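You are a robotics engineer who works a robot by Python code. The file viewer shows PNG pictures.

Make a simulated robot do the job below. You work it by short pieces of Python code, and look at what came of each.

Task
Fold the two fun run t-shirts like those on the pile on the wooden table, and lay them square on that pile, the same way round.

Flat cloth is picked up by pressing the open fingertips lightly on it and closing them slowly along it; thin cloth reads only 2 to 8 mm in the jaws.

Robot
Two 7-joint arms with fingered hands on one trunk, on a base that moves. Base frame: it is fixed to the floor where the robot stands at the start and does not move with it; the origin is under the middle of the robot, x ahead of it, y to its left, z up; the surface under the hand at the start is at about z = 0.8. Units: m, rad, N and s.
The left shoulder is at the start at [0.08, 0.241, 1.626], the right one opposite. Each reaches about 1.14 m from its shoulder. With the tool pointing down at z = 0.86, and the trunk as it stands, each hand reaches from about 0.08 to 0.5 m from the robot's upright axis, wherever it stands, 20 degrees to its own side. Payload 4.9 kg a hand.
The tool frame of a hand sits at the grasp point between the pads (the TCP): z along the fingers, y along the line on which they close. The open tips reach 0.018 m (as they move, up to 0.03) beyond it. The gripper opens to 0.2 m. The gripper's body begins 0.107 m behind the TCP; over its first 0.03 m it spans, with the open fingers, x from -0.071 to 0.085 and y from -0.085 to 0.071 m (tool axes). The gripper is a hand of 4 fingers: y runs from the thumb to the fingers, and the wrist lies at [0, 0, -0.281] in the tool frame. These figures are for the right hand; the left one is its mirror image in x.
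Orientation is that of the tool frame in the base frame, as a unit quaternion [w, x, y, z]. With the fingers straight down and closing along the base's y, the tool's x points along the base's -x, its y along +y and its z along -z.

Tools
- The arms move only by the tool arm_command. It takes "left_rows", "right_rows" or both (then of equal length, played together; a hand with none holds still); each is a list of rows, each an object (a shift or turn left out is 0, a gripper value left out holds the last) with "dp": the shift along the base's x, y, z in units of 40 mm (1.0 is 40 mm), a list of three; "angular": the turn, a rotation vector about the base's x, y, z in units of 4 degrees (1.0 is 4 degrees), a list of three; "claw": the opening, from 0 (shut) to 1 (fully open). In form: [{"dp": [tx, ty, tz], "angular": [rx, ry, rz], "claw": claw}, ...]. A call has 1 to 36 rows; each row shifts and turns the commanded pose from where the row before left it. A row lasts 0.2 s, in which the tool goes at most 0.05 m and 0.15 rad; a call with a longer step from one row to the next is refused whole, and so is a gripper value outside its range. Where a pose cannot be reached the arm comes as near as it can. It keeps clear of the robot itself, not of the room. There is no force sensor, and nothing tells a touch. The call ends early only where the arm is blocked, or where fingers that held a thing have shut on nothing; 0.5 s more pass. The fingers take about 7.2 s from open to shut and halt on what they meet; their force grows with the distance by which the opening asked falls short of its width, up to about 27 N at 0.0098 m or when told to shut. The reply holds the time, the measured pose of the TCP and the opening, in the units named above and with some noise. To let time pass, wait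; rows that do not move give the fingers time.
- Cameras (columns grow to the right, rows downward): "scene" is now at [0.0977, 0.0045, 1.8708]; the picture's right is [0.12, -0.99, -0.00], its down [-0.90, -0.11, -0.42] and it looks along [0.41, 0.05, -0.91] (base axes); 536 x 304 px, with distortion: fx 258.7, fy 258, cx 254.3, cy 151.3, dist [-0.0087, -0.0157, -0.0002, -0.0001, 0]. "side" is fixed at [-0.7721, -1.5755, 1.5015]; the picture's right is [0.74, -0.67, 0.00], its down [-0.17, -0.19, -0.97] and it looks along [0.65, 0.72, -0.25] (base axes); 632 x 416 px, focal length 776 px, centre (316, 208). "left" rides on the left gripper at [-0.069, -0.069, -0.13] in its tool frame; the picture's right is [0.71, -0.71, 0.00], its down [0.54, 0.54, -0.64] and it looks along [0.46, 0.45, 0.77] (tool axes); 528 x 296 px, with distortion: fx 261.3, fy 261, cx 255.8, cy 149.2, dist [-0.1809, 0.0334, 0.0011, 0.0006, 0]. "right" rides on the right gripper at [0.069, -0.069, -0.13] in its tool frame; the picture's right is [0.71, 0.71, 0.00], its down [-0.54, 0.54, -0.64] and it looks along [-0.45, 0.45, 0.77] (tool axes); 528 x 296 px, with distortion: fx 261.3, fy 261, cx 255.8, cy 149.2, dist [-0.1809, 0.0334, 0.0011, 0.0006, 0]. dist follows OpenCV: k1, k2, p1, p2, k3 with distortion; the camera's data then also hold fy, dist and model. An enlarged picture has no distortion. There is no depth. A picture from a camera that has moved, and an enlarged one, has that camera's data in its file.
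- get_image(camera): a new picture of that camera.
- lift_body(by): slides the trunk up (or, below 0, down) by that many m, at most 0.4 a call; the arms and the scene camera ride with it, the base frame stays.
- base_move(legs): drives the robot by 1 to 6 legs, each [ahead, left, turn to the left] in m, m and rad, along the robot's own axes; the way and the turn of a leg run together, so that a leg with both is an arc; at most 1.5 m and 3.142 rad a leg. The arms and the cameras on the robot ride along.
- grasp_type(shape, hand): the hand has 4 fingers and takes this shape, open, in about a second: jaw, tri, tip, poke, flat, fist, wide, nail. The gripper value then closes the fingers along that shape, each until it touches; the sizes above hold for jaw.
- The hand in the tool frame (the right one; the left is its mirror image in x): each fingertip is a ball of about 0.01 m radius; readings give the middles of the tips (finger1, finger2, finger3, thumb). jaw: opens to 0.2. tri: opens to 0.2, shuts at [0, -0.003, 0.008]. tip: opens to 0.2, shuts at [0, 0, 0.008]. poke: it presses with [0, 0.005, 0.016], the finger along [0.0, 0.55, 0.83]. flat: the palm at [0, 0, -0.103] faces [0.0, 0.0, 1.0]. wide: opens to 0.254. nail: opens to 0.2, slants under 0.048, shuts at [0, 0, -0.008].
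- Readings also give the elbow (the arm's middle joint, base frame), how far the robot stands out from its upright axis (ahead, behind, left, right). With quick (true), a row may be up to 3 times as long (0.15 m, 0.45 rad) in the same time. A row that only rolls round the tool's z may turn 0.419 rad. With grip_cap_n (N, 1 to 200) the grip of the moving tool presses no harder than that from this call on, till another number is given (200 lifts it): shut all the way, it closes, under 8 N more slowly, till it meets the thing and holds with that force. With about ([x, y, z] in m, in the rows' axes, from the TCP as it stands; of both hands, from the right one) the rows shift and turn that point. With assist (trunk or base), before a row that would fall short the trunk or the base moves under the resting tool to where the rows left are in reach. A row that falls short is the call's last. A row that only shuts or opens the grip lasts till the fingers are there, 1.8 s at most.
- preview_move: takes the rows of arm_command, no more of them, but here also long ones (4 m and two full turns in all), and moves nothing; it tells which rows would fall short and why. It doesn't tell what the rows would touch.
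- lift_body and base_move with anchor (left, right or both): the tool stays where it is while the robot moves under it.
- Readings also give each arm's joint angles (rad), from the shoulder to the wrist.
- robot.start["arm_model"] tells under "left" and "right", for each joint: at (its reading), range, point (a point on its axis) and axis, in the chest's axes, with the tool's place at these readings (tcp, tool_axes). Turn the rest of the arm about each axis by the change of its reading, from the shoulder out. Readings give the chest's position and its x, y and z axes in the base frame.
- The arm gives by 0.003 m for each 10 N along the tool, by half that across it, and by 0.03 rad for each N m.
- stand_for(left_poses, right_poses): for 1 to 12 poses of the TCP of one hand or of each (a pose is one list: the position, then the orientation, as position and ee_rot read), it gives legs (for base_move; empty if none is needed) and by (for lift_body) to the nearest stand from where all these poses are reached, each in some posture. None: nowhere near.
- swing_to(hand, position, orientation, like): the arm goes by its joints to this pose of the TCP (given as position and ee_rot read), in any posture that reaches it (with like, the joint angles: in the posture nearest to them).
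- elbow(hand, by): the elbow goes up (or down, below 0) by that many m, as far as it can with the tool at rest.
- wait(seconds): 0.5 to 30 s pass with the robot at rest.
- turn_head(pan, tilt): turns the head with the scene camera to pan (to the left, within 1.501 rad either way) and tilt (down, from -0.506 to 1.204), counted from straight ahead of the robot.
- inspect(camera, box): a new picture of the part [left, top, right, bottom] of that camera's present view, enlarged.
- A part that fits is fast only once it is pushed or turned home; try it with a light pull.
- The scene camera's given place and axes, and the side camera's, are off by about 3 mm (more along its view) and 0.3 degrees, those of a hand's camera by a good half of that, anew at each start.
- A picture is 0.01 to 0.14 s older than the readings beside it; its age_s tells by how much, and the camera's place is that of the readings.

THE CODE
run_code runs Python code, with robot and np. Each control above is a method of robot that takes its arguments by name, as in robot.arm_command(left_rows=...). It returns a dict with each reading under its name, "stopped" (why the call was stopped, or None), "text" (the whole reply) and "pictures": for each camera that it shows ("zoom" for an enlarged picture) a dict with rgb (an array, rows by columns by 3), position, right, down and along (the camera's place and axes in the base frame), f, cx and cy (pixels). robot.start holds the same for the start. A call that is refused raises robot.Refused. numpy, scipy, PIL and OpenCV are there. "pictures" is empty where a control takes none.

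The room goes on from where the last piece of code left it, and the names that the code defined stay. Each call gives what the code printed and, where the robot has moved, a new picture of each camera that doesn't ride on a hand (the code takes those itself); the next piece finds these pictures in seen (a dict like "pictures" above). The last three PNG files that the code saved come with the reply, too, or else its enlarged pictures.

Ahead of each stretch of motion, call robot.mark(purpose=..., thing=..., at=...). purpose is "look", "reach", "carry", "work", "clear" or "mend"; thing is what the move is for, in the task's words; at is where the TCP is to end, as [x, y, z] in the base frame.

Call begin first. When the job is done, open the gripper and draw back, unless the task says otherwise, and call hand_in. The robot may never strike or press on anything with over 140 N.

Request:
begin()

```text
The code runs in /workdir/runs/start0.
time_s: 0.0
left_position: [0.5371, 0.2355, 1.0316]
left_ee_rot: [-0.002, 0.0, 1.0, 0.0]
left_grip_width: 0.2
left_shape: jaw
left_fingertips: [[-0.1103, 0.0006, 0.0079], [-0.0008, 0.1094, 0.0075], [0.1099, 0.0004, 0.0078], [-0.0007, -0.1103, 0.0079]]
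left_joint angles: [-1.237, 0.757, 1.812, 1.955, -0.737, -1.693, 0.803]
left_elbow: [0.216, -0.03, 1.295]
right_position: [0.7013, -0.264, 1.0717]
right_ee_rot: [0.0, 0.0, 1.0, 0.0]
right_grip_width: 0.2
right_shape: jaw
right_fingertips: [[0.1089, -0.0001, 0.0076], [0.0001, 0.1088, 0.0082], [-0.1092, 0.0002, 0.008], [0.0002, -0.1095, 0.0083]]
right_joint angles: [0.833, 0.808, -1.346, 1.548, 0.791, -1.716, -1.007]
right_elbow: [0.332, -0.458, 1.324]
trunk travel left (down, up): [-0.644, 0.196]
robot x, y, heading: [0.0022, 0.0011, 0.0]
stands out: [0.82, 0.3, 0.36, 0.55]
chest position: [0.0066, -0.0025, 1.626]
chest axes: [[1.0, -0.0001, -0.004], [0.0001, 1.0, 0.0015], [0.004, -0.0015, 1.0]]
head pan, tilt: [0.122, 1.136]
at 0 s; pictures: scene, side
```

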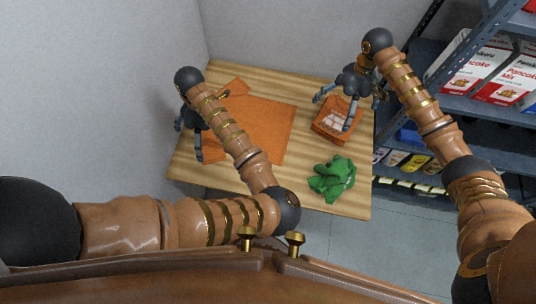

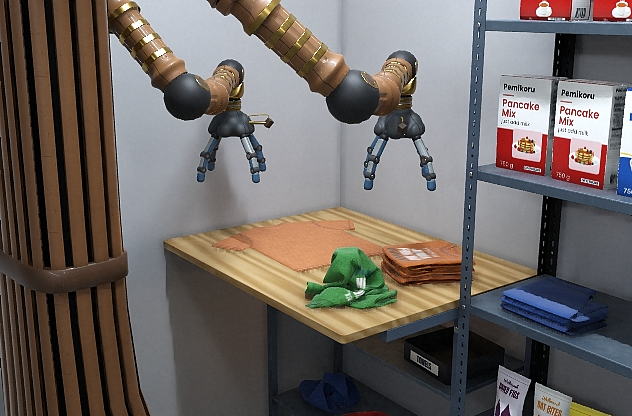

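```python
import pickle
from PIL import Image
print(robot.start.keys())
print(robot.start['arm_model'])
def save(p,name,scale=1):
    im=Image.fromarray(np.asarray(p['rgb']).astype(np.uint8))
    if scale!=1: im=im.resize((int(im.width*scale),int(im.height*scale)),Image.LANCZOS)
    im.save(name)
r=robot.inspect(camera='scene',box=[160,50,390,230]); z1=r['pictures']['zoom']; print({k:v for k,v in z1.items() if k!='rgb'}, z1['rgb'].shape)
save(z1,'a.png')
r=robot.inspect(camera='side',box=[160,190,540,350]); z2=r['pictures']['zoom']; save(z2,'b.png')
r=robot.inspect(camera='scene',box=[300,85,380,155]); z3=r['pictures']['zoom']; save(z3,'c.png')
```

```text
dict_keys(['stopped', 'text', 'time_s', 'left_position', 'left_ee_rot', 'left_grip_width', 'left_shape', 'left_fingertips', 'left_joint angles', 'left_elbow', 'right_position', 'right_ee_rot', 'right_grip_width', 'right_shape', 'right_fingertips', 'right_joint angles', 'right_elbow', 'trunk travel left (down, up)', 'robot x, y, heading', 'stands out', 'chest position', 'chest axes', 'head pan, tilt', 'pictures', 'arm_model'])
{'left': {'at': [-1.23761, 0.75817, 1.81095, 1.95564, -0.73723, -1.69314, 0.8032], 'range': [[-1.8675, 1.8675], [-1.15192, 2.16421], [-2.56563, 2.56563], [0.03491, 2.56563], [-2.86234, 2.86234], [-2.00713, 2.00713], [-3.00197, 3.00197]], 'point': [[0.073, 0.2436, 0.1104], [0.0734, 0.2434, 0.0001], [0.104, 0.1561, -0.0971], [0.211, -0.0278, -0.3304], [0.3274, 0.0458, -0.3445], [0.5276, 0.2395, -0.31], [0.5279, 0.2393, -0.38]], 'axis': [[-0.004, 0.0015, 1.0], [-0.945, -0.327, -0.0033], [-0.2278, 0.6509, 0.7242], [0.4528, -0.5876, 0.6706], [-0.7135, -0.6898, -0.1228], [0.6947, -0.7193, 0.0046], [-0.0038, 0.0028, 1.0]], 'slides': [False, False, False, False, False, False, False], 'tcp': [0.5287, 0.2387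, -0.5907], 'tool_axes': [[-1.0, -0.0004, -0.0038], [-0.0004, 1.0, -0.0028], [0.0038, -0.0028, -1.0]]}, 'right': {'at': [0.83287, 0.80879, -1.34547, 1.54863, 0.79046, -1.71548, -1.00653], 'range': [[-1.8675, 1.8675], [-1.15192, 2.16421], [-2.56563, 2.56563], [0.03491, 2.56563], [-2.86234, 2.86234], [-2.00713, 2.00713], [-3.00197, 3.00197]], 'point': [[0.073, -0.2383, 0.1111], [0.0734, -0.2385, 0.0008], [0.1391, -0.3104, -0.0914], [0.3264, -0.4559, -0.2999], [0.4562, -0.4086, -0.3088], [0.6906, -0.2599, -0.2671], [0.6911, -0.2601, -0.3371]], 'axis': [[0.004, -0.0015, -1.0], [-0.7399, -0.6727, -0.002], [0.4894, -0.5363, -0.6876], [0.2845, -0.6472, 0.7073], [0.835, 0.5298, 0.1489], [0.5349, -0.8449, 0.0064], [0.0074, -0.0029, -1.0]], 'slides': [False, False, False, False, False, False, False], 'tcp': [0.6927, -0.2607, -0.5478], 'tool_axes': [[-1.0, -0.0002, -0.0074], [-0.0001, 1.0, -0.0029], [0.0074, -0.0029, -1.0]]}}
{'position': array([0.0977, 0.0045, 1.8708]), 'right': array([ 0.121 , -0.9927, -0.002 ]), 'down': array([-0.9019, -0.1091, -0.4179]), 'along': array([ 0.4146,  0.0523, -0.9085]), 'f': 436.3, 'cx': 232.5, 'cy': 172.3, 'age_s': 0.035} (306, 536, 3)
at 0 s; pictures: a.png, b.png, c.png
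```

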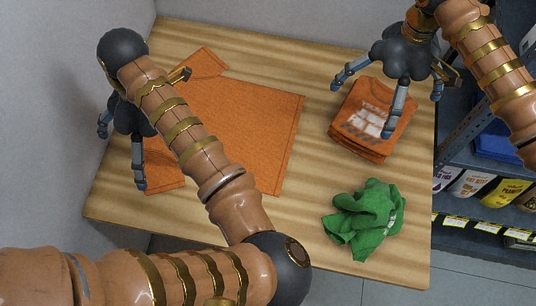

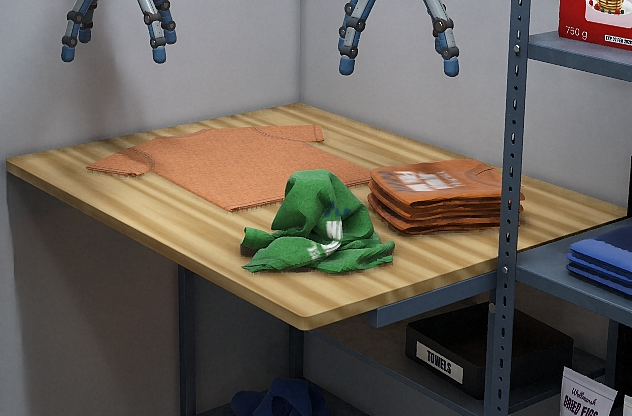

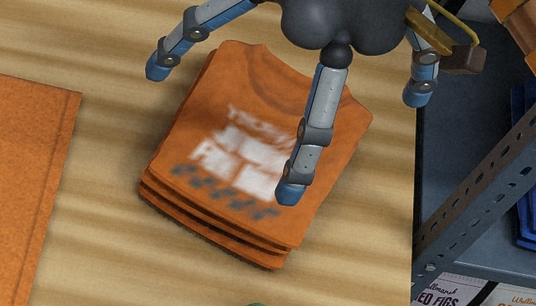

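```python
rl=robot.get_image(camera='left')['pictures']['left']; rr=robot.get_image(camera='right')['pictures']['right']
print({k:v for k,v in rl.items() if k!='rgb'})
print({k:v for k,v in rr.items() if k!='rgb'})
save(rl,'a.png',2); save(rr,'b.png',2)
r=robot.inspect(camera='side',box=[290,230,480,320]); z2=r['pictures']['zoom']; save(z2,'c.png',1.5)
print({k:v for k,v in robot.start['pictures']['scene'].items() if k!='rgb'})
print({k:v for k,v in robot.start['pictures']['side'].items() if k!='rgb'})
```

```text
{'position': array([0.6064, 0.1672, 1.1615]), 'right': array([-0.7072, -0.707 ,  0.003 ]), 'down': array([-0.5388,  0.5417,  0.6452]), 'along': array([-0.4578,  0.4546, -0.764 ]), 'f': 261.3, 'cx': 255.8, 'cy': 149.2, 'fy': 261.0, 'dist': array([-0.1809,  0.0334,  0.0011,  0.0006,  0.    ]), 'model': 'radial', 'age_s': 0.028}
{'position': array([ 0.6325, -0.3336,  1.202 ]), 'right': array([-7.069e-01,  7.073e-01,  2.000e-04]), 'down': array([0.542 , 0.5415, 0.6427]), 'along': array([ 0.4545,  0.4544, -0.7661]), 'f': 261.3, 'cx': 255.8, 'cy': 149.2, 'fy': 261.0, 'dist': array([-0.1809,  0.0334,  0.0011,  0.0006,  0.    ]), 'model': 'radial', 'age_s': 0.046}
{'position': array([0.0977, 0.0045, 1.8708]), 'right': array([ 0.121 , -0.9927, -0.002 ]), 'down': array([-0.9019, -0.1091, -0.4179]), 'along': array([ 0.4146,  0.0523, -0.9085]), 'f': 258.7, 'cx': 254.3, 'cy': 151.3, 'fy': 258.0, 'dist': array([-0.0087, -0.0157, -0.0002, -0.0001,  0.    ]), 'model': 'radial', 'age_s': 0.035}
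{'position': array([-0.7721, -1.5755,  1.5015]), 'right': array([ 0.742 , -0.6703,  0.    ]), 'down': array([-0.1684, -0.1864, -0.9679]), 'along': array([ 0.6489,  0.7183, -0.2512]), 'f': 776.3, 'cx': 316.0, 'cy': 208.0, 'age_s': 0.117}
at 0 s; pictures: a.png, b.png, c.png
```

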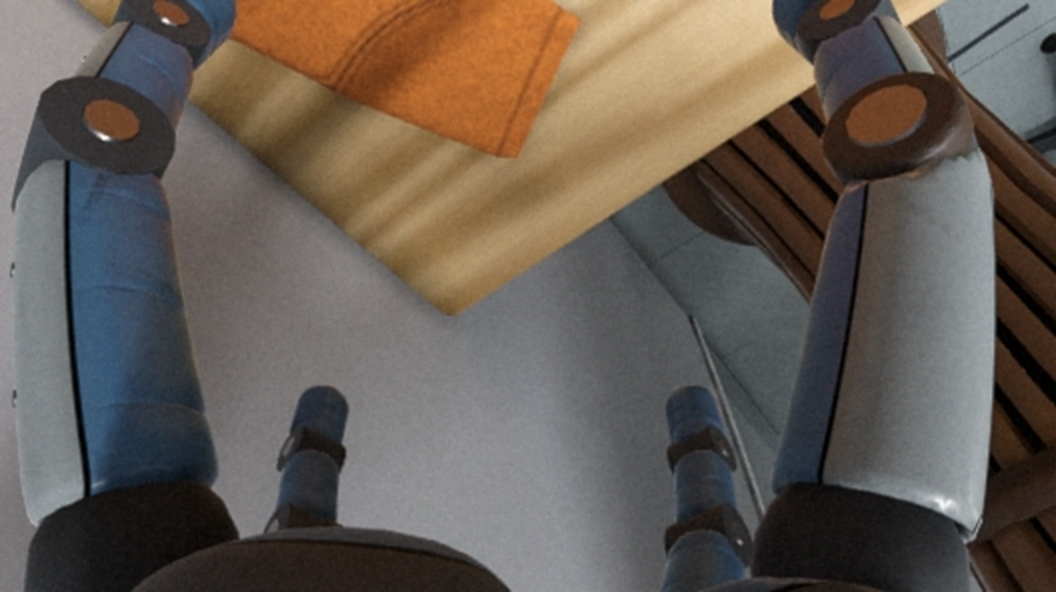

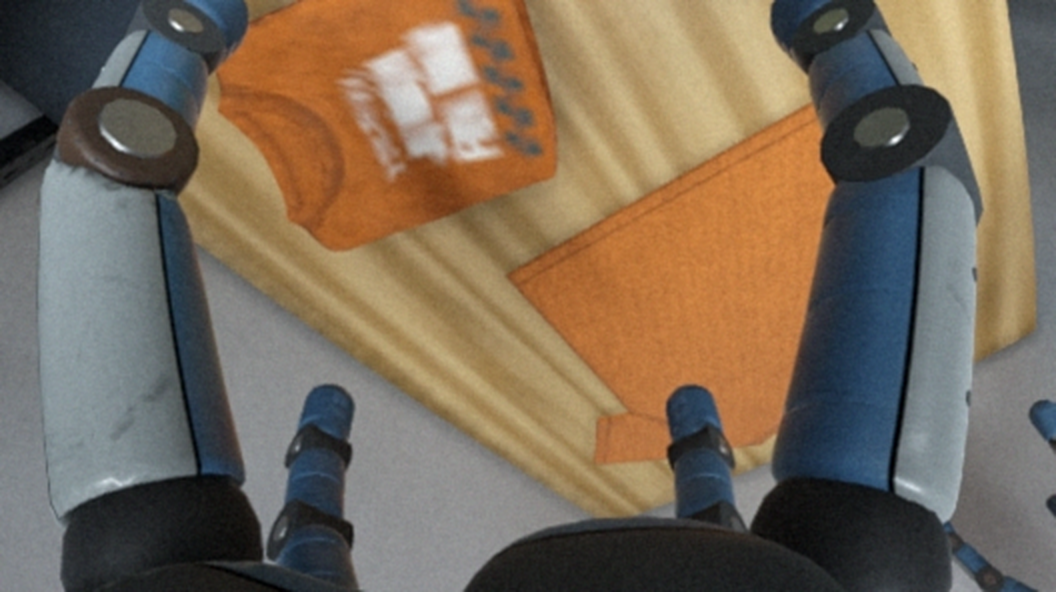

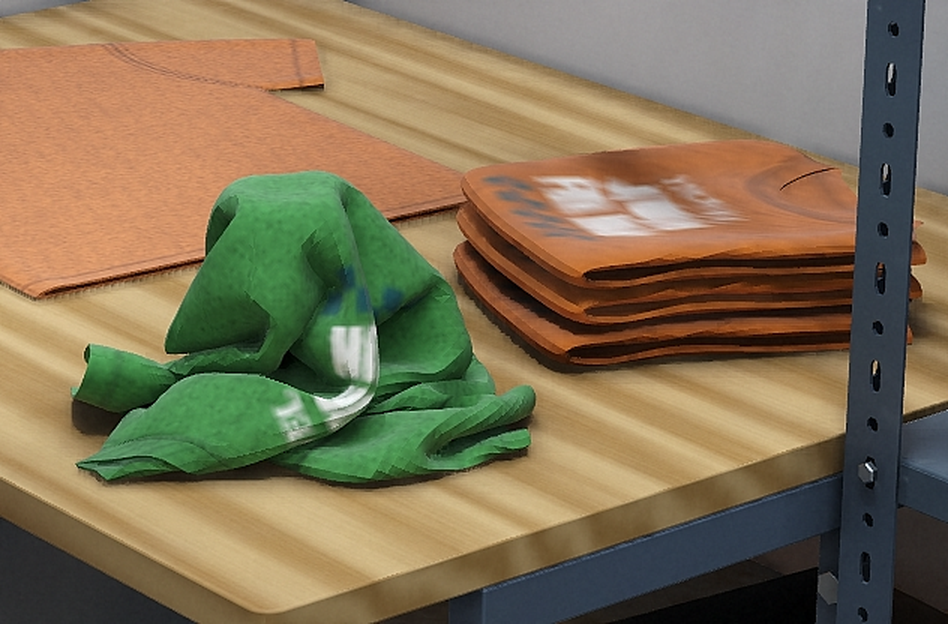

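```python
import cv2
def camK(p):
    K=np.array([[p['f'],0,p['cx']],[0,p.get('fy',p['f']),p['cy']],[0,0,1.]])
    d=np.array(p.get('dist',np.zeros(5)),float)
    R=np.array([p['right'],p['down'],p['along']],float)
    return K,d,R,np.array(p['position'],float)
def ray(p,uv):
    K,d,R,c=camK(p)
    n=cv2.undistortPointsIter(np.array([[uv]],float),K,d,None,None,(cv2.TERM_CRITERIA_COUNT|cv2.TERM_CRITERIA_EPS,50,1e-9))[0,0]
    v=R.T@np.array([n[0],n[1],1.]); return c,v/np.linalg.norm(v)
def onz(p,uv,z):
    c,v=ray(p,uv); return c+v*(z-c[2])/v[2]
def proj(p,P):
    K,d,R,c=camK(p); P=np.atleast_2d(P)
    q=(P-c)@R.T; x=q[:,0]/q[:,2]; y=q[:,1]/q[:,2]; r2=x*x+y*y
    k=1+d[0]*r2+d[1]*r2**2+d[4]*r2**3
    xd=x*k+2*d[2]*x*y+d[3]*(r2+2*x*x); yd=y*k+d[2]*(r2+2*y*y)+2*d[3]*x*y
    out=np.stack([K[0,0]*xd+K[0,2],K[1,1]*yd+K[1,2]],1)
    out[(q[:,2]<=0.01)|(r2>2.2)]=-1e4
    return out
def tri(obs):
    A=np.zeros((3,3));b=np.zeros(3)
    rs=[ray(p,uv) for p,uv in obs]
    for c,v in rs:
        M=np.eye(3)-np.outer(v,v);A+=M;b+=M@c
    P=np.linalg.solve(A,b)
    return P,[float(np.linalg.norm(np.cross(P-c,v))) for c,v in rs]
from PIL import ImageDraw
def ortho(p,z,xr=(0.25,1.05),yr=(-0.55,0.5),res=0.001,name=None,grid=0.05,pts=None):
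    xs=np.arange(xr[1],xr[0],-res); ys=np.arange(yr[1],yr[0],-res)
    X,Y=np.meshgrid(xs,ys,indexing='ij')
    uv=proj(p,np.stack([X.ravel(),Y.ravel(),np.full(X.size,z)],1)).astype(np.float32)
    im=cv2.remap(np.asarray(p['rgb']).astype(np.uint8),uv[:,0].reshape(X.shape),uv[:,1].reshape(X.shape),cv2.INTER_CUBIC)
    if name:
        I=Image.fromarray(im.copy()); D=ImageDraw.Draw(I,'RGBA')
        if grid:
            for x in np.arange(np.ceil(xr[0]/grid)*grid,xr[1],grid):
                r=(xr[1]-x)/res; D.line([(0,r),(I.width,r)],fill=(255,255,255,60)); D.text((2,r-11),'%.2f'%x,fill=(255,255,0,255))
            for y in np.arange(np.ceil(yr[0]/grid)*grid,yr[1],grid):
                c=(yr[1]-y)/res; D.line([(c,0),(c,I.height)],fill=(255,255,255,60)); D.text((c+2,2),'%.2f'%y,fill=(255,255,0,255))
        if pts is not None:
            for q in pts:
                r=(xr[1]-q[0])/res;c=(yr[1]-q[1])/res; D.ellipse([c-3,r-3,c+3,r+3],outline=(0,255,255,255))
        I.save(name)
    return im
S0=robot.start['pictures']['scene']; D0=robot.start['pictures']['side']
# table corners
print('near right',tri([(S0,(370,220)),(D0,(343,336))]))
print('near left',tri([(S0,(166,175)),(D0,(164,241)),(rl,(226,158))]))
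print('far left',tri([(S0,(210,59)),(D0,(340,206))]))
print('hem far',tri([(z1,(304,96)),(rr,(254,137.5))]))
print('hem near',tri([(z1,(277,197)),(z2,(38/1.5,298/1.5))]))
print('sleeve near', tri([(D0,(212,245)),(rl,(257,78.5))]))
print('sleeve far', tri([(z1,(205,46)),(rr,(297.5,231))]))
print('pile corner near right top', tri([(z3,(293,250)),(z2,(583/1.5,274/1.5))]))
print('pile corner near left top', tri([(z3,(149,167)),(z2,(462/1.5,178/1.5)),(rr,(278,88))]))
ortho(z1,0.8,name='a.png')
ortho(rr,0.8,name='b.png')
ortho(D0,0.8,name='c.png')
```

```text
near right (array([ 0.33620663, -0.43864361,  0.7984935 ]), [0.00085143365043156, 0.0008514336504314219])
near left (array([0.41845248, 0.43439921, 0.80449709]), [0.00609288699881266, 0.004637243407399216, 0.0022287290698993147])
far left (array([1.10256846, 0.3711395 , 0.80792614]), [5.760731051137718e-05, 5.7607310511393344e-05])
hem far (array([ 0.85891497, -0.11358523,  0.7927436 ]), [0.0021863069649260504, 0.002186306964925766])
hem near (array([ 0.52923195, -0.05916347,  0.80256271]), [0.0009426800455081397, 0.0009426800455081391])
sleeve near (array([0.48795753, 0.28159624, 0.80948786]), [0.0017261824684439617, 0.001726182468444129])
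sleeve far (array([1.00502797, 0.20385306, 0.79813792]), [0.0021007357924171647, 0.0021007357924172827])
pile corner near right top (array([ 0.65741853, -0.33420087,  0.85509009]), [0.003768425042744257, 0.003768425042744364])
pile corner near left top (array([ 0.7321713 , -0.18556845,  0.85700716]), [0.0013776407391716333, 0.0015893449739191761, 0.002607871263092051])
at 0 s; pictures: a.png, b.png, c.png
```

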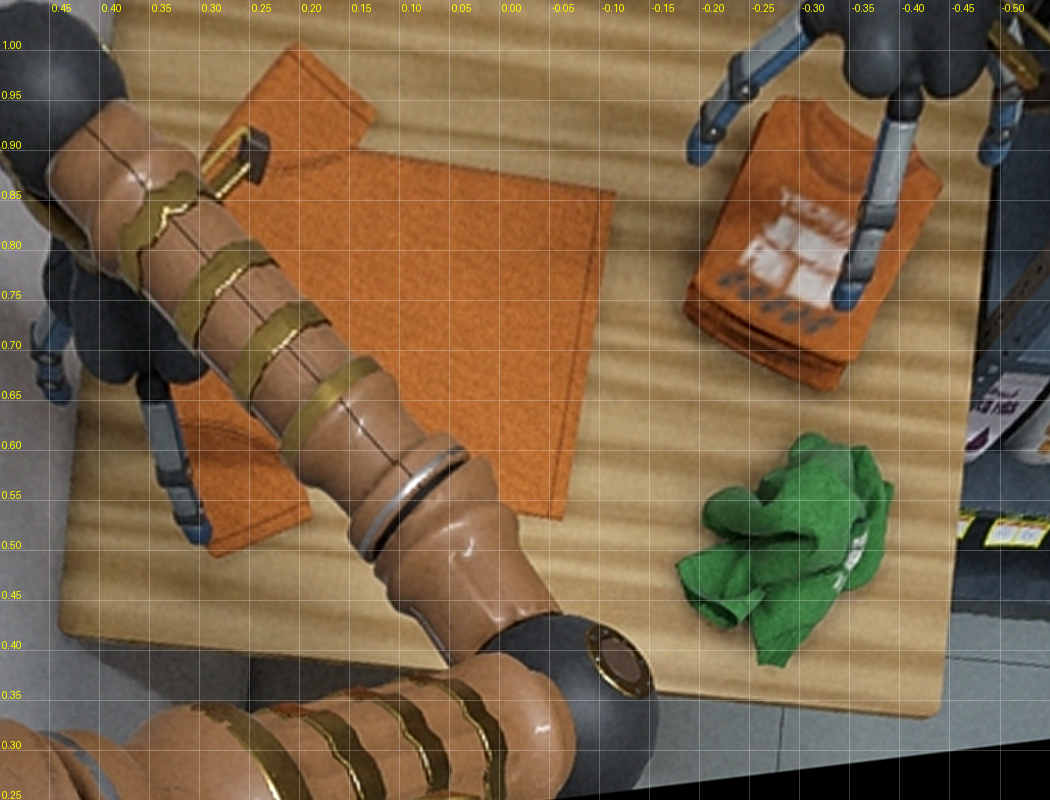

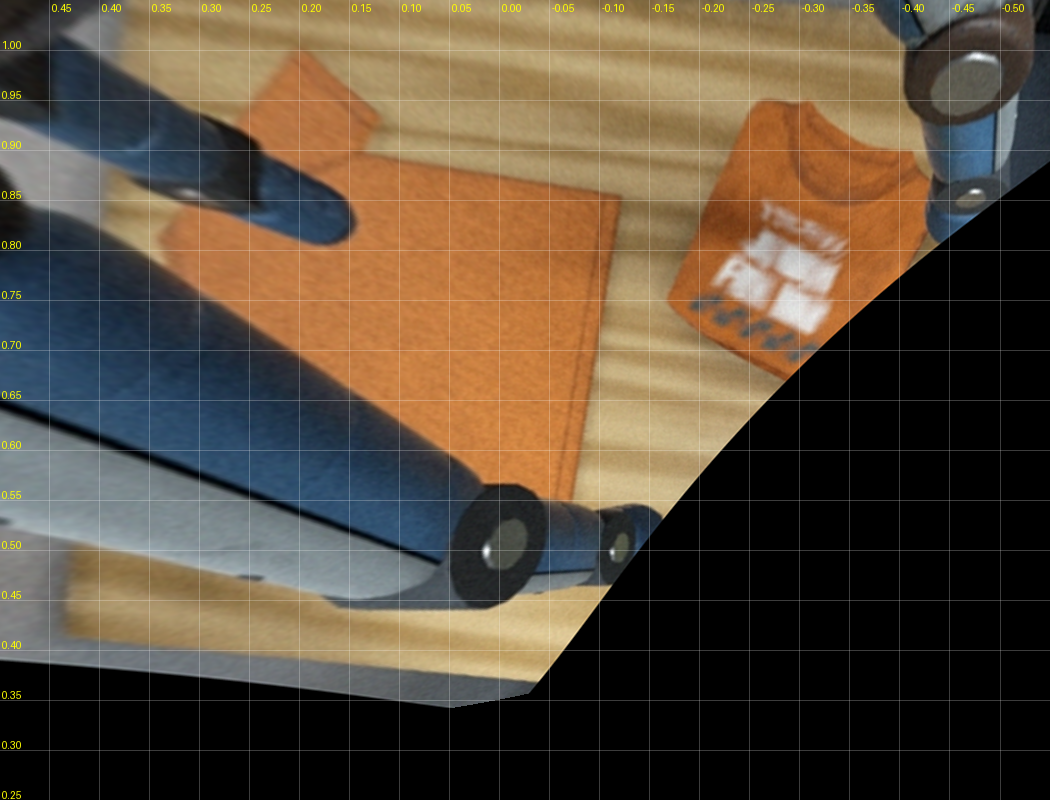

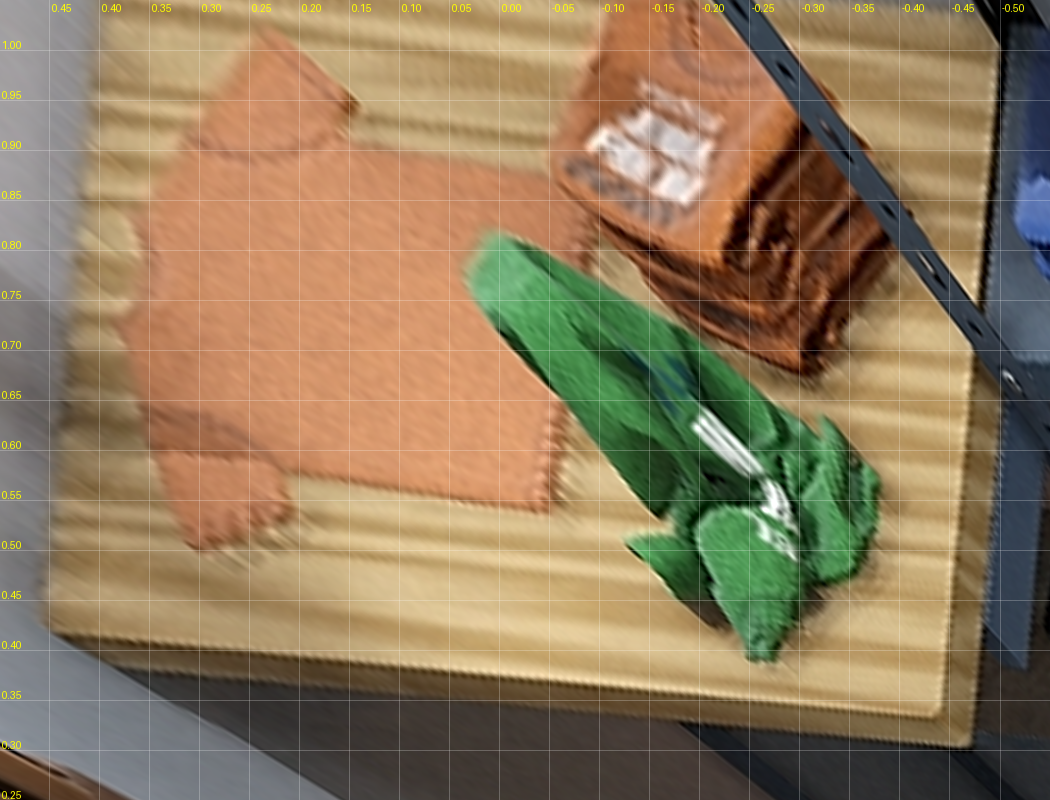

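```python
r=robot.inspect(camera='scene',box=[330,0,536,230]); z4=r['pictures']['zoom']; save(z4,'a.png',2)
r=robot.inspect(camera='side',box=[130,240,560,416]); z5=r['pictures']['zoom']; save(z5,'b.png',1.6)
r=robot.inspect(camera='side',box=[375,232,480,292]); z6=r['pictures']['zoom']; save(z6,'c.png',1.6)
for uv in [(333,92),(345,112),(370,122),(346,159)]:
    print(uv,onz(rl,uv,0.0),onz(rl,uv,0.15),onz(rl,uv,0.3))
print(robot.stand_for(left_poses=[[0.96,0.2,0.815,0,0,1,0],[0.53,0.24,0.815,0,0,1,0]],right_poses=[[0.84,-0.1,0.815,0,0,1,0],[0.54,-0.05,0.815,0,0,1,0]])['text'])
print(robot.preview_move(left_rows=[{'dp':[2,0,0]},{'dp':[2,0,-3]}])['text'])
```

```text
(333, 92) [-0.09805486  0.31874344  0.        ] [-0.0070792   0.29917261  0.15      ] [0.08389646 0.27960178 0.3       ]
(345, 112) [-0.24236013  0.34027706  0.        ] [-0.1327484  0.3179253  0.15     ] [-0.02313668  0.29557355  0.3       ]
(370, 122) [-0.39844618  0.27164127  0.        ] [-0.26867697  0.25815337  0.15      ] [-0.13890777  0.24466548  0.3       ]
(346, 159) [-0.53878537  0.52258877  0.        ] [-0.3908923   0.47669267  0.15      ] [-0.24299922  0.43079658  0.3       ]
legs: [[0.375, -0.075, 0.0]]
by: -0.1
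every row is in reach
left fingertips at the last pose, as now bent (base frame): [[0.806, 0.237, 0.904], [0.696, 0.347, 0.904], [0.586, 0.236, 0.904], [0.696, 0.127, 0.904]]
at 0 s; pictures: scene, side, a.png, b.png, c.png
```

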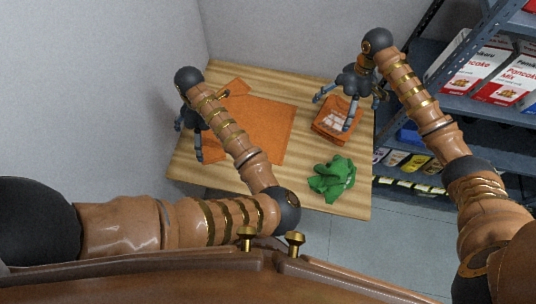

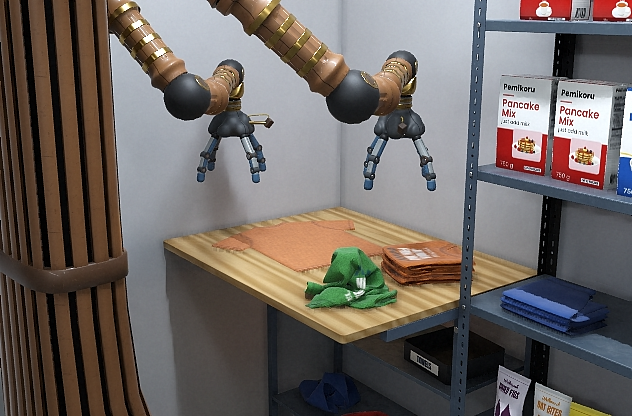

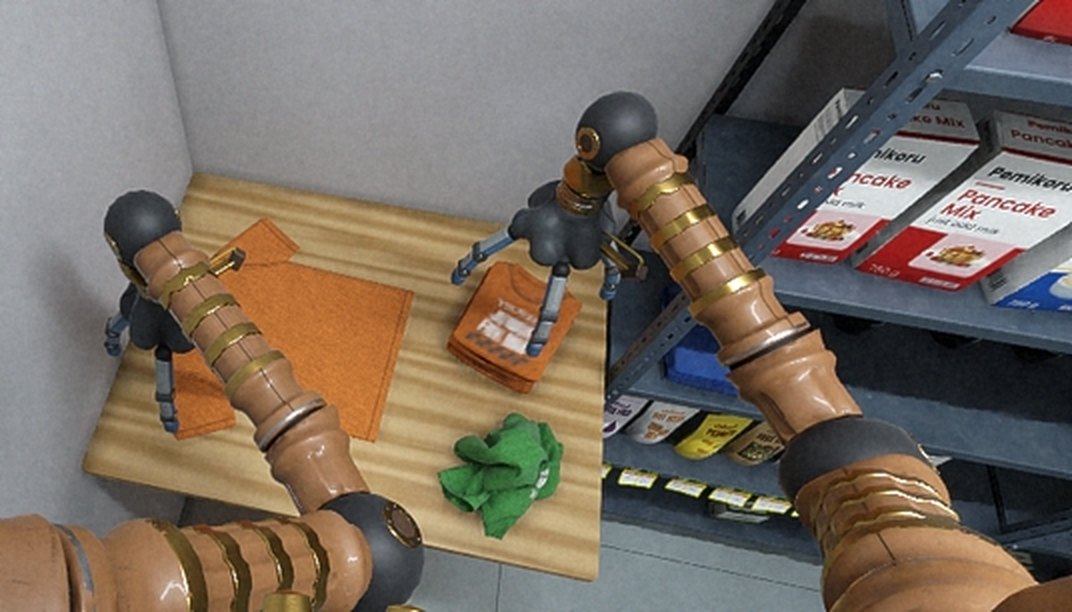

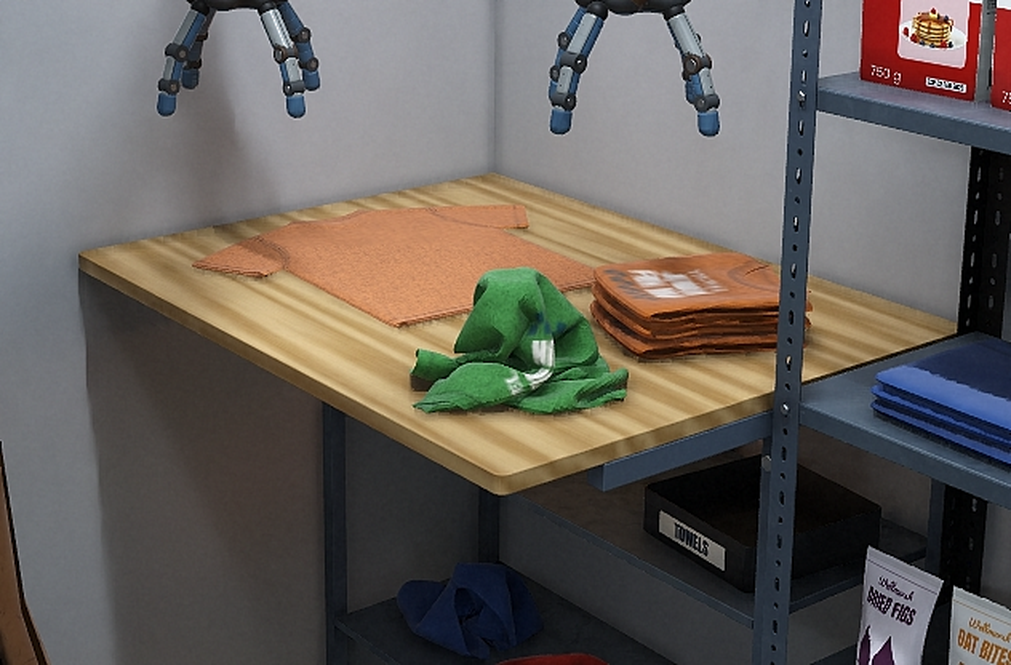

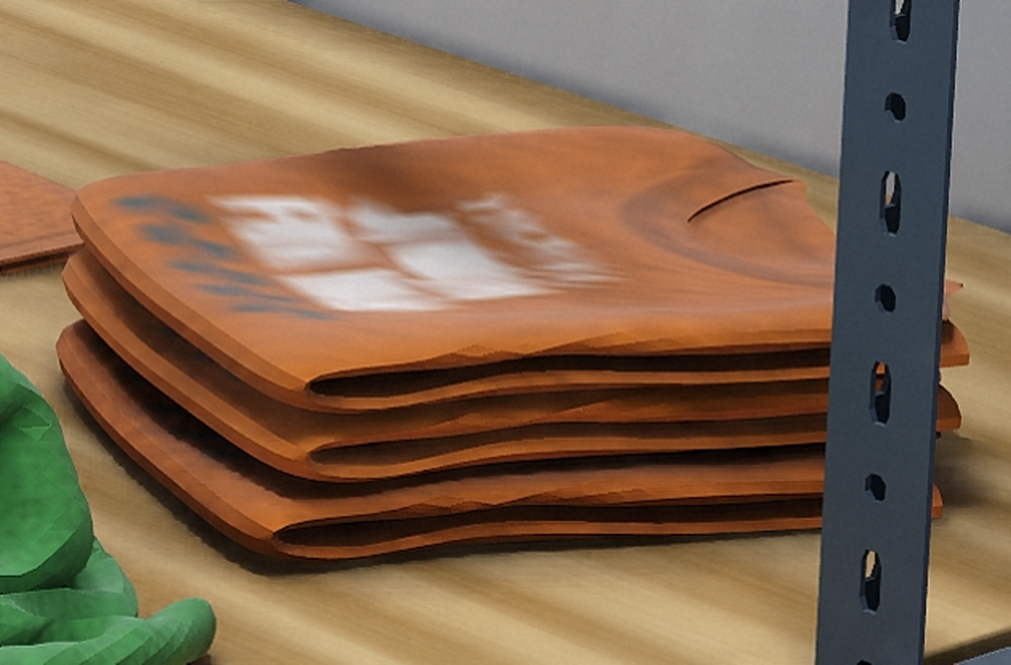

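```python
from scipy.spatial.transform import Rotation as Rot, Slerp
from scipy.optimize import least_squares
AM=robot.start['arm_model']
def q2R(q): return Rot.from_quat([q[1],q[2],q[3],q[0]])
def R2q(R):
    q=R.as_quat(); return [float(q[3]),float(q[0]),float(q[1]),float(q[2])]
def fk(h,q,cp,cR):
    m=AM[h]; R=np.eye(3); t=np.zeros(3); pts=[]
    for i in range(7):
        p=np.array(m['point'][i]); a=np.array(m['axis'][i]); a=a/np.linalg.norm(a)
        pts.append(R@p+t)
        Ri=Rot.from_rotvec(a*(q[i]-m['at'][i])).as_matrix()
        t=R@(p-Ri@p)+t; R=R@Ri
    tcp=R@np.array(m['tcp'])+t; TA=R@np.array(m['tool_axes']).T
    return np.array(pts)@cR.T+cp, cR@tcp+cp, cR@TA
def chest(st): return np.array(st['chest position']), np.array(st['chest axes']).T
st=robot.start
for h in ('left','right'):
    pts,tcp,TA=fk(h,st[h+'_joint angles'],*chest(st)); print(h,pts.round(3),tcp.round(3))
# post
def plane(p,a,b):
    c,v=ray(p,a);_,w=ray(p,b); n=np.cross(v,w); return n/np.linalg.norm(n),c
n1,c1=plane(D0,(464,330),(480,10)); n2,c2=plane(z4,(612/2,392/2),(995/2,5/2))
for z in (0.8,1.2,1.5):
    print('post',np.linalg.solve([n1,n2,[0,0,1]],[n1@c1,n2@c2,z]))
# wall/floor line from the left camera
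print('wall floor',onz(rl,(346,159),0.0),onz(rl,(379,255),0.0))
print('wall corner', onz(z4,(194/2,172/2),0.8), onz(D0,(340,205),0.8))
print('under-table post floor?', onz(z4,(190/2,497/2),0.0))
ortho(z3,0.857,xr=(0.6,1.0),yr=(-0.5,-0.1),res=0.0005,name='a.png',grid=0.02)
ortho(rr,0.857,xr=(0.6,1.0),yr=(-0.5,-0.1),res=0.0005,name='b.png',grid=0.02)
ortho(rl,0.803,xr=(0.35,0.75),yr=(0.1,0.5),res=0.0005,name='c.png',grid=0.02)
```

```text
left [[ 0.08   0.241  1.736]
 [ 0.08   0.241  1.626]
 [ 0.11   0.154  1.529]
 [ 0.216 -0.029  1.294]
 [ 0.333  0.044  1.28 ]
 [ 0.533  0.238  1.314]
 [ 0.533  0.238  1.244]] [0.532 0.238 1.033]
right [[ 0.08  -0.241  1.736]
 [ 0.08  -0.241  1.626]
 [ 0.145 -0.313  1.534]
 [ 0.332 -0.458  1.324]
 [ 0.461 -0.411  1.314]
 [ 0.696 -0.262  1.355]
 [ 0.696 -0.262  1.285]] [ 0.696 -0.262  1.074]
post [ 0.69333472 -0.49875417  0.8       ]
post [ 0.6917542  -0.49920728  1.2       ]
post [ 0.69056882 -0.49954711  1.5       ]
wall floor [-0.53878537  0.52258877  0.        ] [-1.93687307  0.96893925  0.        ]
wall corner [1.11290662 0.37579423 0.8       ] [1.1342801  0.40403813 0.8       ]
under-table post floor? [0.61140319 0.41877917 0.        ]
at 0 s; pictures: a.png, b.png, c.png
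```

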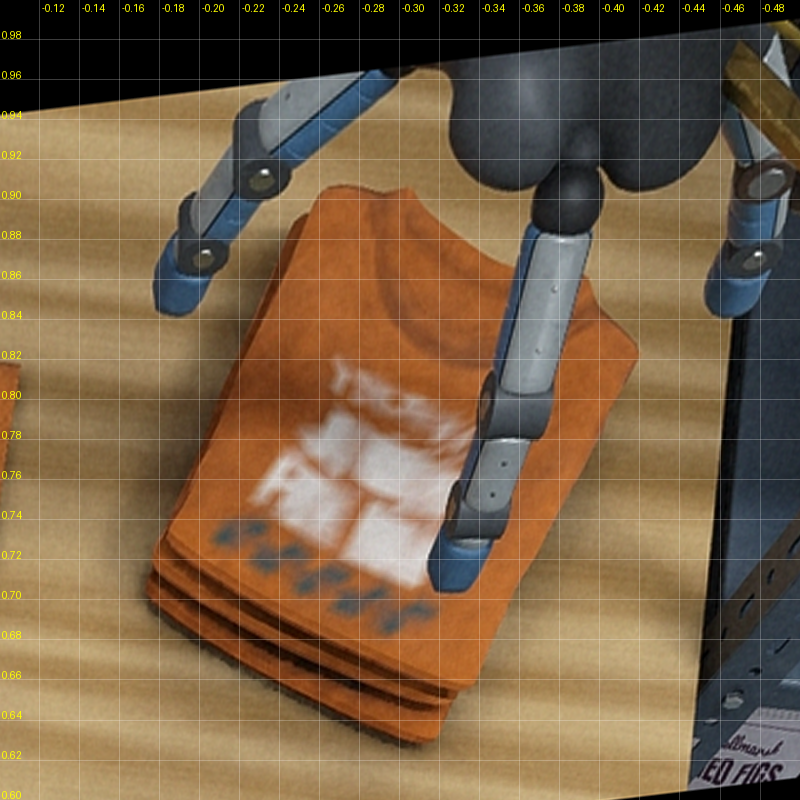

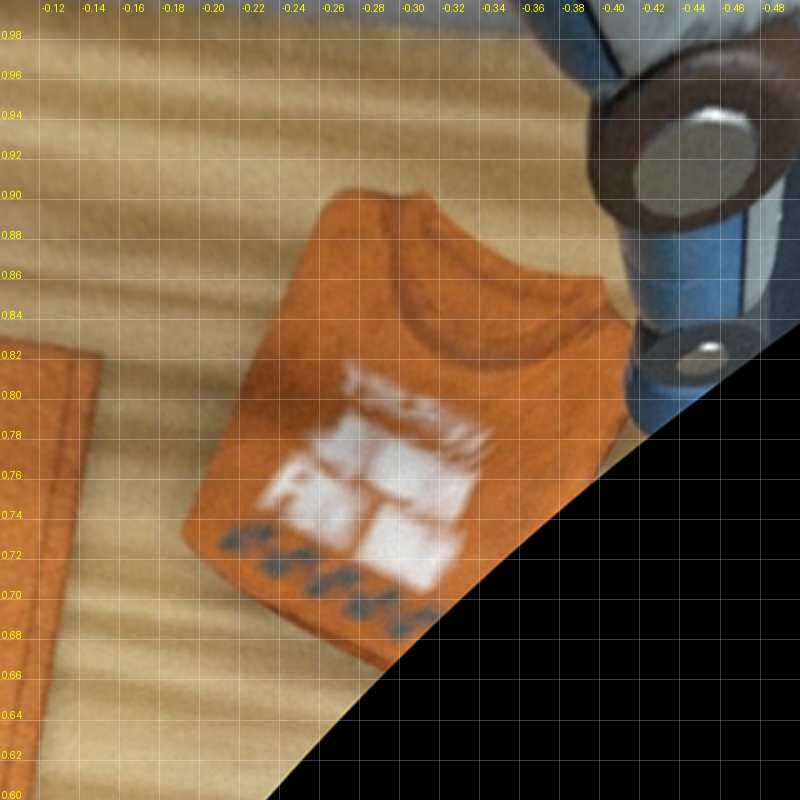

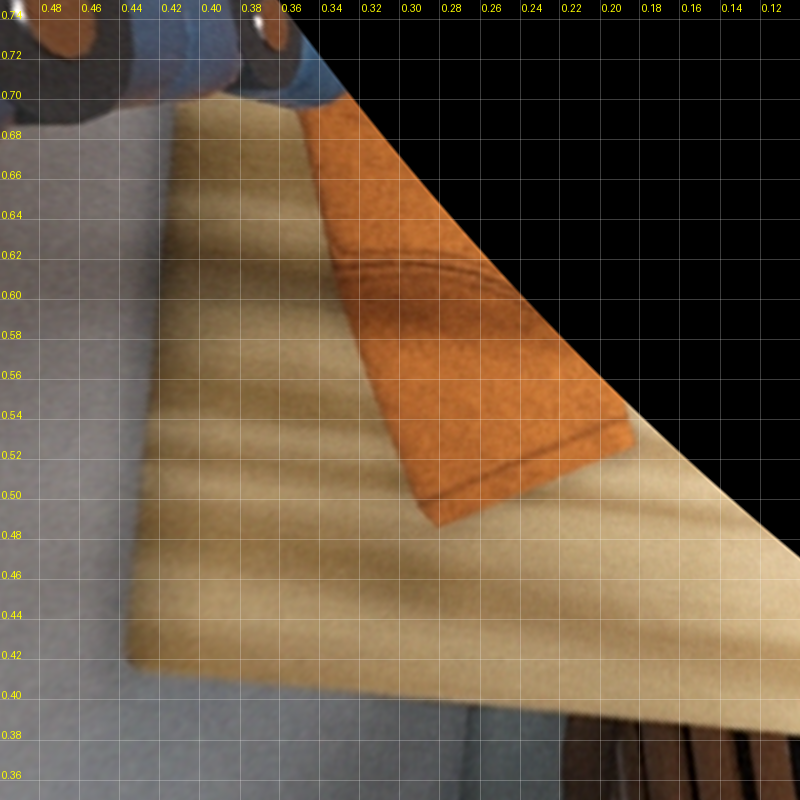

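```python
RD=q2R([0,0,1,0])
def Rz(deg): return Rot.from_rotvec([0,0,np.radians(deg)])
def swivel(h,pts):
    s,e,w=pts[1],pts[3],pts[5]
    a=(w-s)/np.linalg.norm(w-s); d=np.array([0,0,-1.]); d-=a*(a@d); d/=np.linalg.norm(d)
    o=np.cross(a,d)*(1 if h=='left' else -1); v=e-s
    return np.degrees(np.arctan2(v@o,v@d))
def ik(h,P,R,cp,cR,sw,q0=None):
    lo,hi=np.array(AM[h]['range']).T
    if q0 is None:
        q0=np.array([0.3,0.9,-0.5,1.5,0.3,-1.5,0.]) 
    Rm=R.as_matrix()
    def f(q):
        pts,t,TA=fk(h,q,cp,cR)
        return np.r_[(t-P)*10,Rot.from_matrix(TA@Rm.T).as_rotvec(),np.radians(swivel(h,pts)-sw)*0.2]
    s=least_squares(f,np.clip(q0,lo+1e-3,hi-1e-3),bounds=(lo,hi))
    pts,t,TA=fk(h,s.x,cp,cR)
    return s.x,pts,np.abs(s.fun[:6]).max()
for h in ('left','right'):
    pts,_,_=fk(h,st[h+'_joint angles'],*chest(st)); print(h,'swivel now',swivel(h,pts))
cR=Rz(-5).as_matrix()
for cz in (1.626,1.5):
  cp=np.array([0.207,-0.08,cz]); print('chest z',cz)
  for h,P in [('left',[0.96,0.205,0.82]),('left',[0.72,0.24,0.82]),('left',[0.53,0.25,0.82]),('left',[0.83,-0.22,0.88]),('right',[0.84,-0.1,0.82]),('right',[0.545,-0.045,0.82]),('right',[0.75,-0.38,0.88])]:
    for sw in (0,35,70):
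        q,pts,e=ik(h,np.array(P),Rz(-9)*RD,cp,cR,sw)
        print(h,P,sw,q.round(2),'elbow',pts[3].round(2),'err %.3f'%e)
```

```text
left swivel now -54.14179786037575
right swivel now 50.34233635206144
chest z 1.626
left [0.96, 0.205, 0.82] 0 [ 0.16  0.6  -0.    0.62  0.   -1.22  1.34] elbow [0.59 0.18 1.28] err 0.000
left [0.96, 0.205, 0.82] 35 [ 0.44  0.67 -0.81  0.62  0.51 -1.18  1.54] elbow [0.59 0.23 1.29] err 0.000
left [0.96, 0.205, 0.82] 70 [ 0.55  0.83 -1.48  0.62  1.02 -1.04  1.69] elbow [0.62 0.27 1.33] err 0.000
left [0.72, 0.24, 0.82] 0 [ 0.24 -0.05  0.05  1.53  0.   -1.48  1.22] elbow [0.32 0.16 1.18] err 0.000
left [0.72, 0.24, 0.82] 35 [-1.39 -0.4   1.21  1.53  0.38 -1.4   1.65] elbow [0.33 0.32 1.21] err 0.000
left [0.72, 0.24, 0.82] 70 [ 1.43  0.77 -2.12  1.53  0.7  -1.18  2.04] elbow [0.4  0.43 1.29] err 0.000
left [0.53, 0.25, 0.82] 0 [ 0.47 -0.45  0.01  1.86 -0.   -1.42  1.02] elbow [0.16 0.1  1.2 ] err 0.000
left [0.53, 0.25, 0.82] 35 [-0.49 -0.57  0.47  1.86  0.25 -1.35  1.53] elbow [0.14 0.29 1.23] err 0.000
left [0.53, 0.25, 0.82] 70 [-1.13 -0.82  0.58  1.86  0.45 -1.18  2.03] elbow [0.22 0.45 1.29] err 0.000
left [0.83, -0.22, 0.88] 0 [-0.53  0.48  0.    0.98  0.   -1.46  2.03] elbow [0.5  0.02 1.25] err 0.000
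left [0.83, -0.22, 0.88] 35 [-0.06  0.6  -0.96  0.98  0.49 -1.38  2.32] elbow [0.57 0.08 1.27] err 0.000
left [0.83, -0.22, 0.88] 70 [ 0.06  0.87 -1.59  0.98  0.97 -1.19  2.55] elbow [0.64 0.1  1.34] err 0.000
right [0.84, -0.1, 0.82] 0 [-0.46  0.45  0.01  0.87  0.   -1.32 -1.05] elbow [ 0.48 -0.24  1.24] err 0.000
right [0.84, -0.1, 0.82] 35 [-0.01  0.56 -0.95  0.87  0.48 -1.26 -0.78] elbow [ 0.52 -0.31  1.26] err 0.000
right [0.84, -0.1, 0.82] 70 [ 0.1   0.8  -1.6   0.87  0.95 -1.09 -0.56] elbow [ 0.58 -0.34  1.31] err 0.000
right [0.545, -0.045, 0.82] 0 [-0.83 -0.11 -0.03  1.6   0.   -1.48 -0.64] elbow [ 0.25 -0.33  1.18] err 0.000
right [0.545, -0.045, 0.82] 35 [-1.87 -0.2   0.82  1.61  0.15 -1.45 -0.46] elbow [ 0.3  -0.38  1.18] err 0.013
right [0.545, -0.045, 0.82] 70 [ 0.34  0.76 -2.18  1.59  0.66 -1.18  0.21] elbow [ 0.54 -0.41  1.29] err 0.000
right [0.75, -0.38, 0.88] 0 [ 0.01  0.08  0.01  1.53  0.   -1.61 -1.53] elbow [ 0.34 -0.33  1.18] err 0.000
right [0.75, -0.38, 0.88] 35 [ 1.19  0.43 -1.61  1.53  0.43 -1.52 -1.1 ] elbow [ 0.35 -0.49  1.22] err 0.000
right [0.75, -0.38, 0.88] 70 [ 1.05  0.82 -1.95  1.53  0.8  -1.27 -0.74] elbow [ 0.43 -0.6   1.31] err 0.000
chest z 1.5
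left [0.96, 0.205, 0.82] 0 [ 0.17  0.48 -0.    1.13  0.   -1.61  1.34] elbow [0.55 0.17 1.12] err 0.000
left [0.96, 0.205, 0.82] 35 [ 0.68  0.64 -0.98  1.13  0.51 -1.53  1.66] elbow [0.56 0.29 1.15] err 0.000
left [0.96, 0.205, 0.82] 70 [ 0.81  0.93 -1.59  1.13  0.99 -1.3   1.91] elbow [0.6  0.36 1.23] err 0.000
left [0.72, 0.24, 0.82] 0 [ 0.24 -0.06  0.04  1.85  0.   -1.79  1.22] elbow [0.32 0.16 1.05] err 0.000
left [0.72, 0.24, 0.82] 35 [-1.36 -0.46  1.23  1.85  0.43 -1.68  1.71] elbow [0.32 0.35 1.09] err 0.000
left [0.72, 0.24, 0.82] 70 [-1.66 -0.89  1.08  1.85  0.77 -1.39  2.12] elbow [0.4  0.48 1.2 ] err 0.000
left [0.53, 0.25, 0.82] 0 [ 1.87  0.97 -2.47  2.17  0.55 -1.44  2.22] elbow [0.26 0.5  1.22] err 0.057
left [0.53, 0.25, 0.82] 35 [ 1.87  1.   -2.48  2.18  0.56 -1.38  2.23] elbow [0.25 0.51 1.23] err 0.032
left [0.53, 0.25, 0.82] 70 [ 1.87  1.03 -2.49  2.19  0.57 -1.32  2.24] elbow [0.25 0.52 1.24] err 0.008
left [0.83, -0.22, 0.88] 0 [-0.53  0.46  0.    1.31  0.   -1.77  2.03] elbow [0.49 0.02 1.12] err 0.000
left [0.83, -0.22, 0.88] 35 [ 0.07  0.64 -1.02  1.31  0.54 -1.67  2.41] elbow [0.59 0.12 1.15] err 0.000
left [0.83, -0.22, 0.88] 70 [ 0.19  0.98 -1.61  1.31  1.01 -1.4   2.68] elbow [0.68 0.15 1.25] err 0.000
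right [0.84, -0.1, 0.82] 0 [-0.46  0.38  0.01  1.28  0.   -1.67 -1.05] elbow [ 0.45 -0.25  1.1 ] err 0.000
right [0.84, -0.1, 0.82] 35 [ 0.19  0.57 -1.09  1.28  0.5  -1.57 -0.68] elbow [ 0.52 -0.36  1.14] err 0.000
right [0.84, -0.1, 0.82] 70 [ 0.29  0.91 -1.66  1.28  0.95 -1.32 -0.4 ] elbow [ 0.6  -0.42  1.23] err 0.000
right [0.545, -0.045, 0.82] 0 [-0.83 -0.12 -0.03  1.91  0.   -1.79 -0.64] elbow [ 0.25 -0.33  1.05] err 0.000
right [0.545, -0.045, 0.82] 35 [-1.87 -0.22  0.85  1.92  0.17 -1.76 -0.44] elbow [ 0.31 -0.39  1.06] err 0.013
right [0.545, -0.045, 0.82] 70 [ 0.39  0.89 -2.12  1.91  0.74 -1.39  0.3 ] elbow [ 0.57 -0.45  1.2 ] err 0.000
right [0.75, -0.38, 0.88] 0 [ 0.02  0.11  0.01  1.8   0.   -1.91 -1.53] elbow [ 0.35 -0.33  1.06] err 0.000
right [0.75, -0.38, 0.88] 35 [ 1.19  0.49 -1.55  1.8   0.5  -1.79 -1.03] elbow [ 0.36 -0.51  1.11] err 0.000
right [0.75, -0.38, 0.88] 70 [ 1.09  0.94 -1.88  1.8   0.89 -1.47 -0.65] elbow [ 0.43 -0.64  1.23] err 0.000
at 0 s; pictures: none, as the robot has not moved
```

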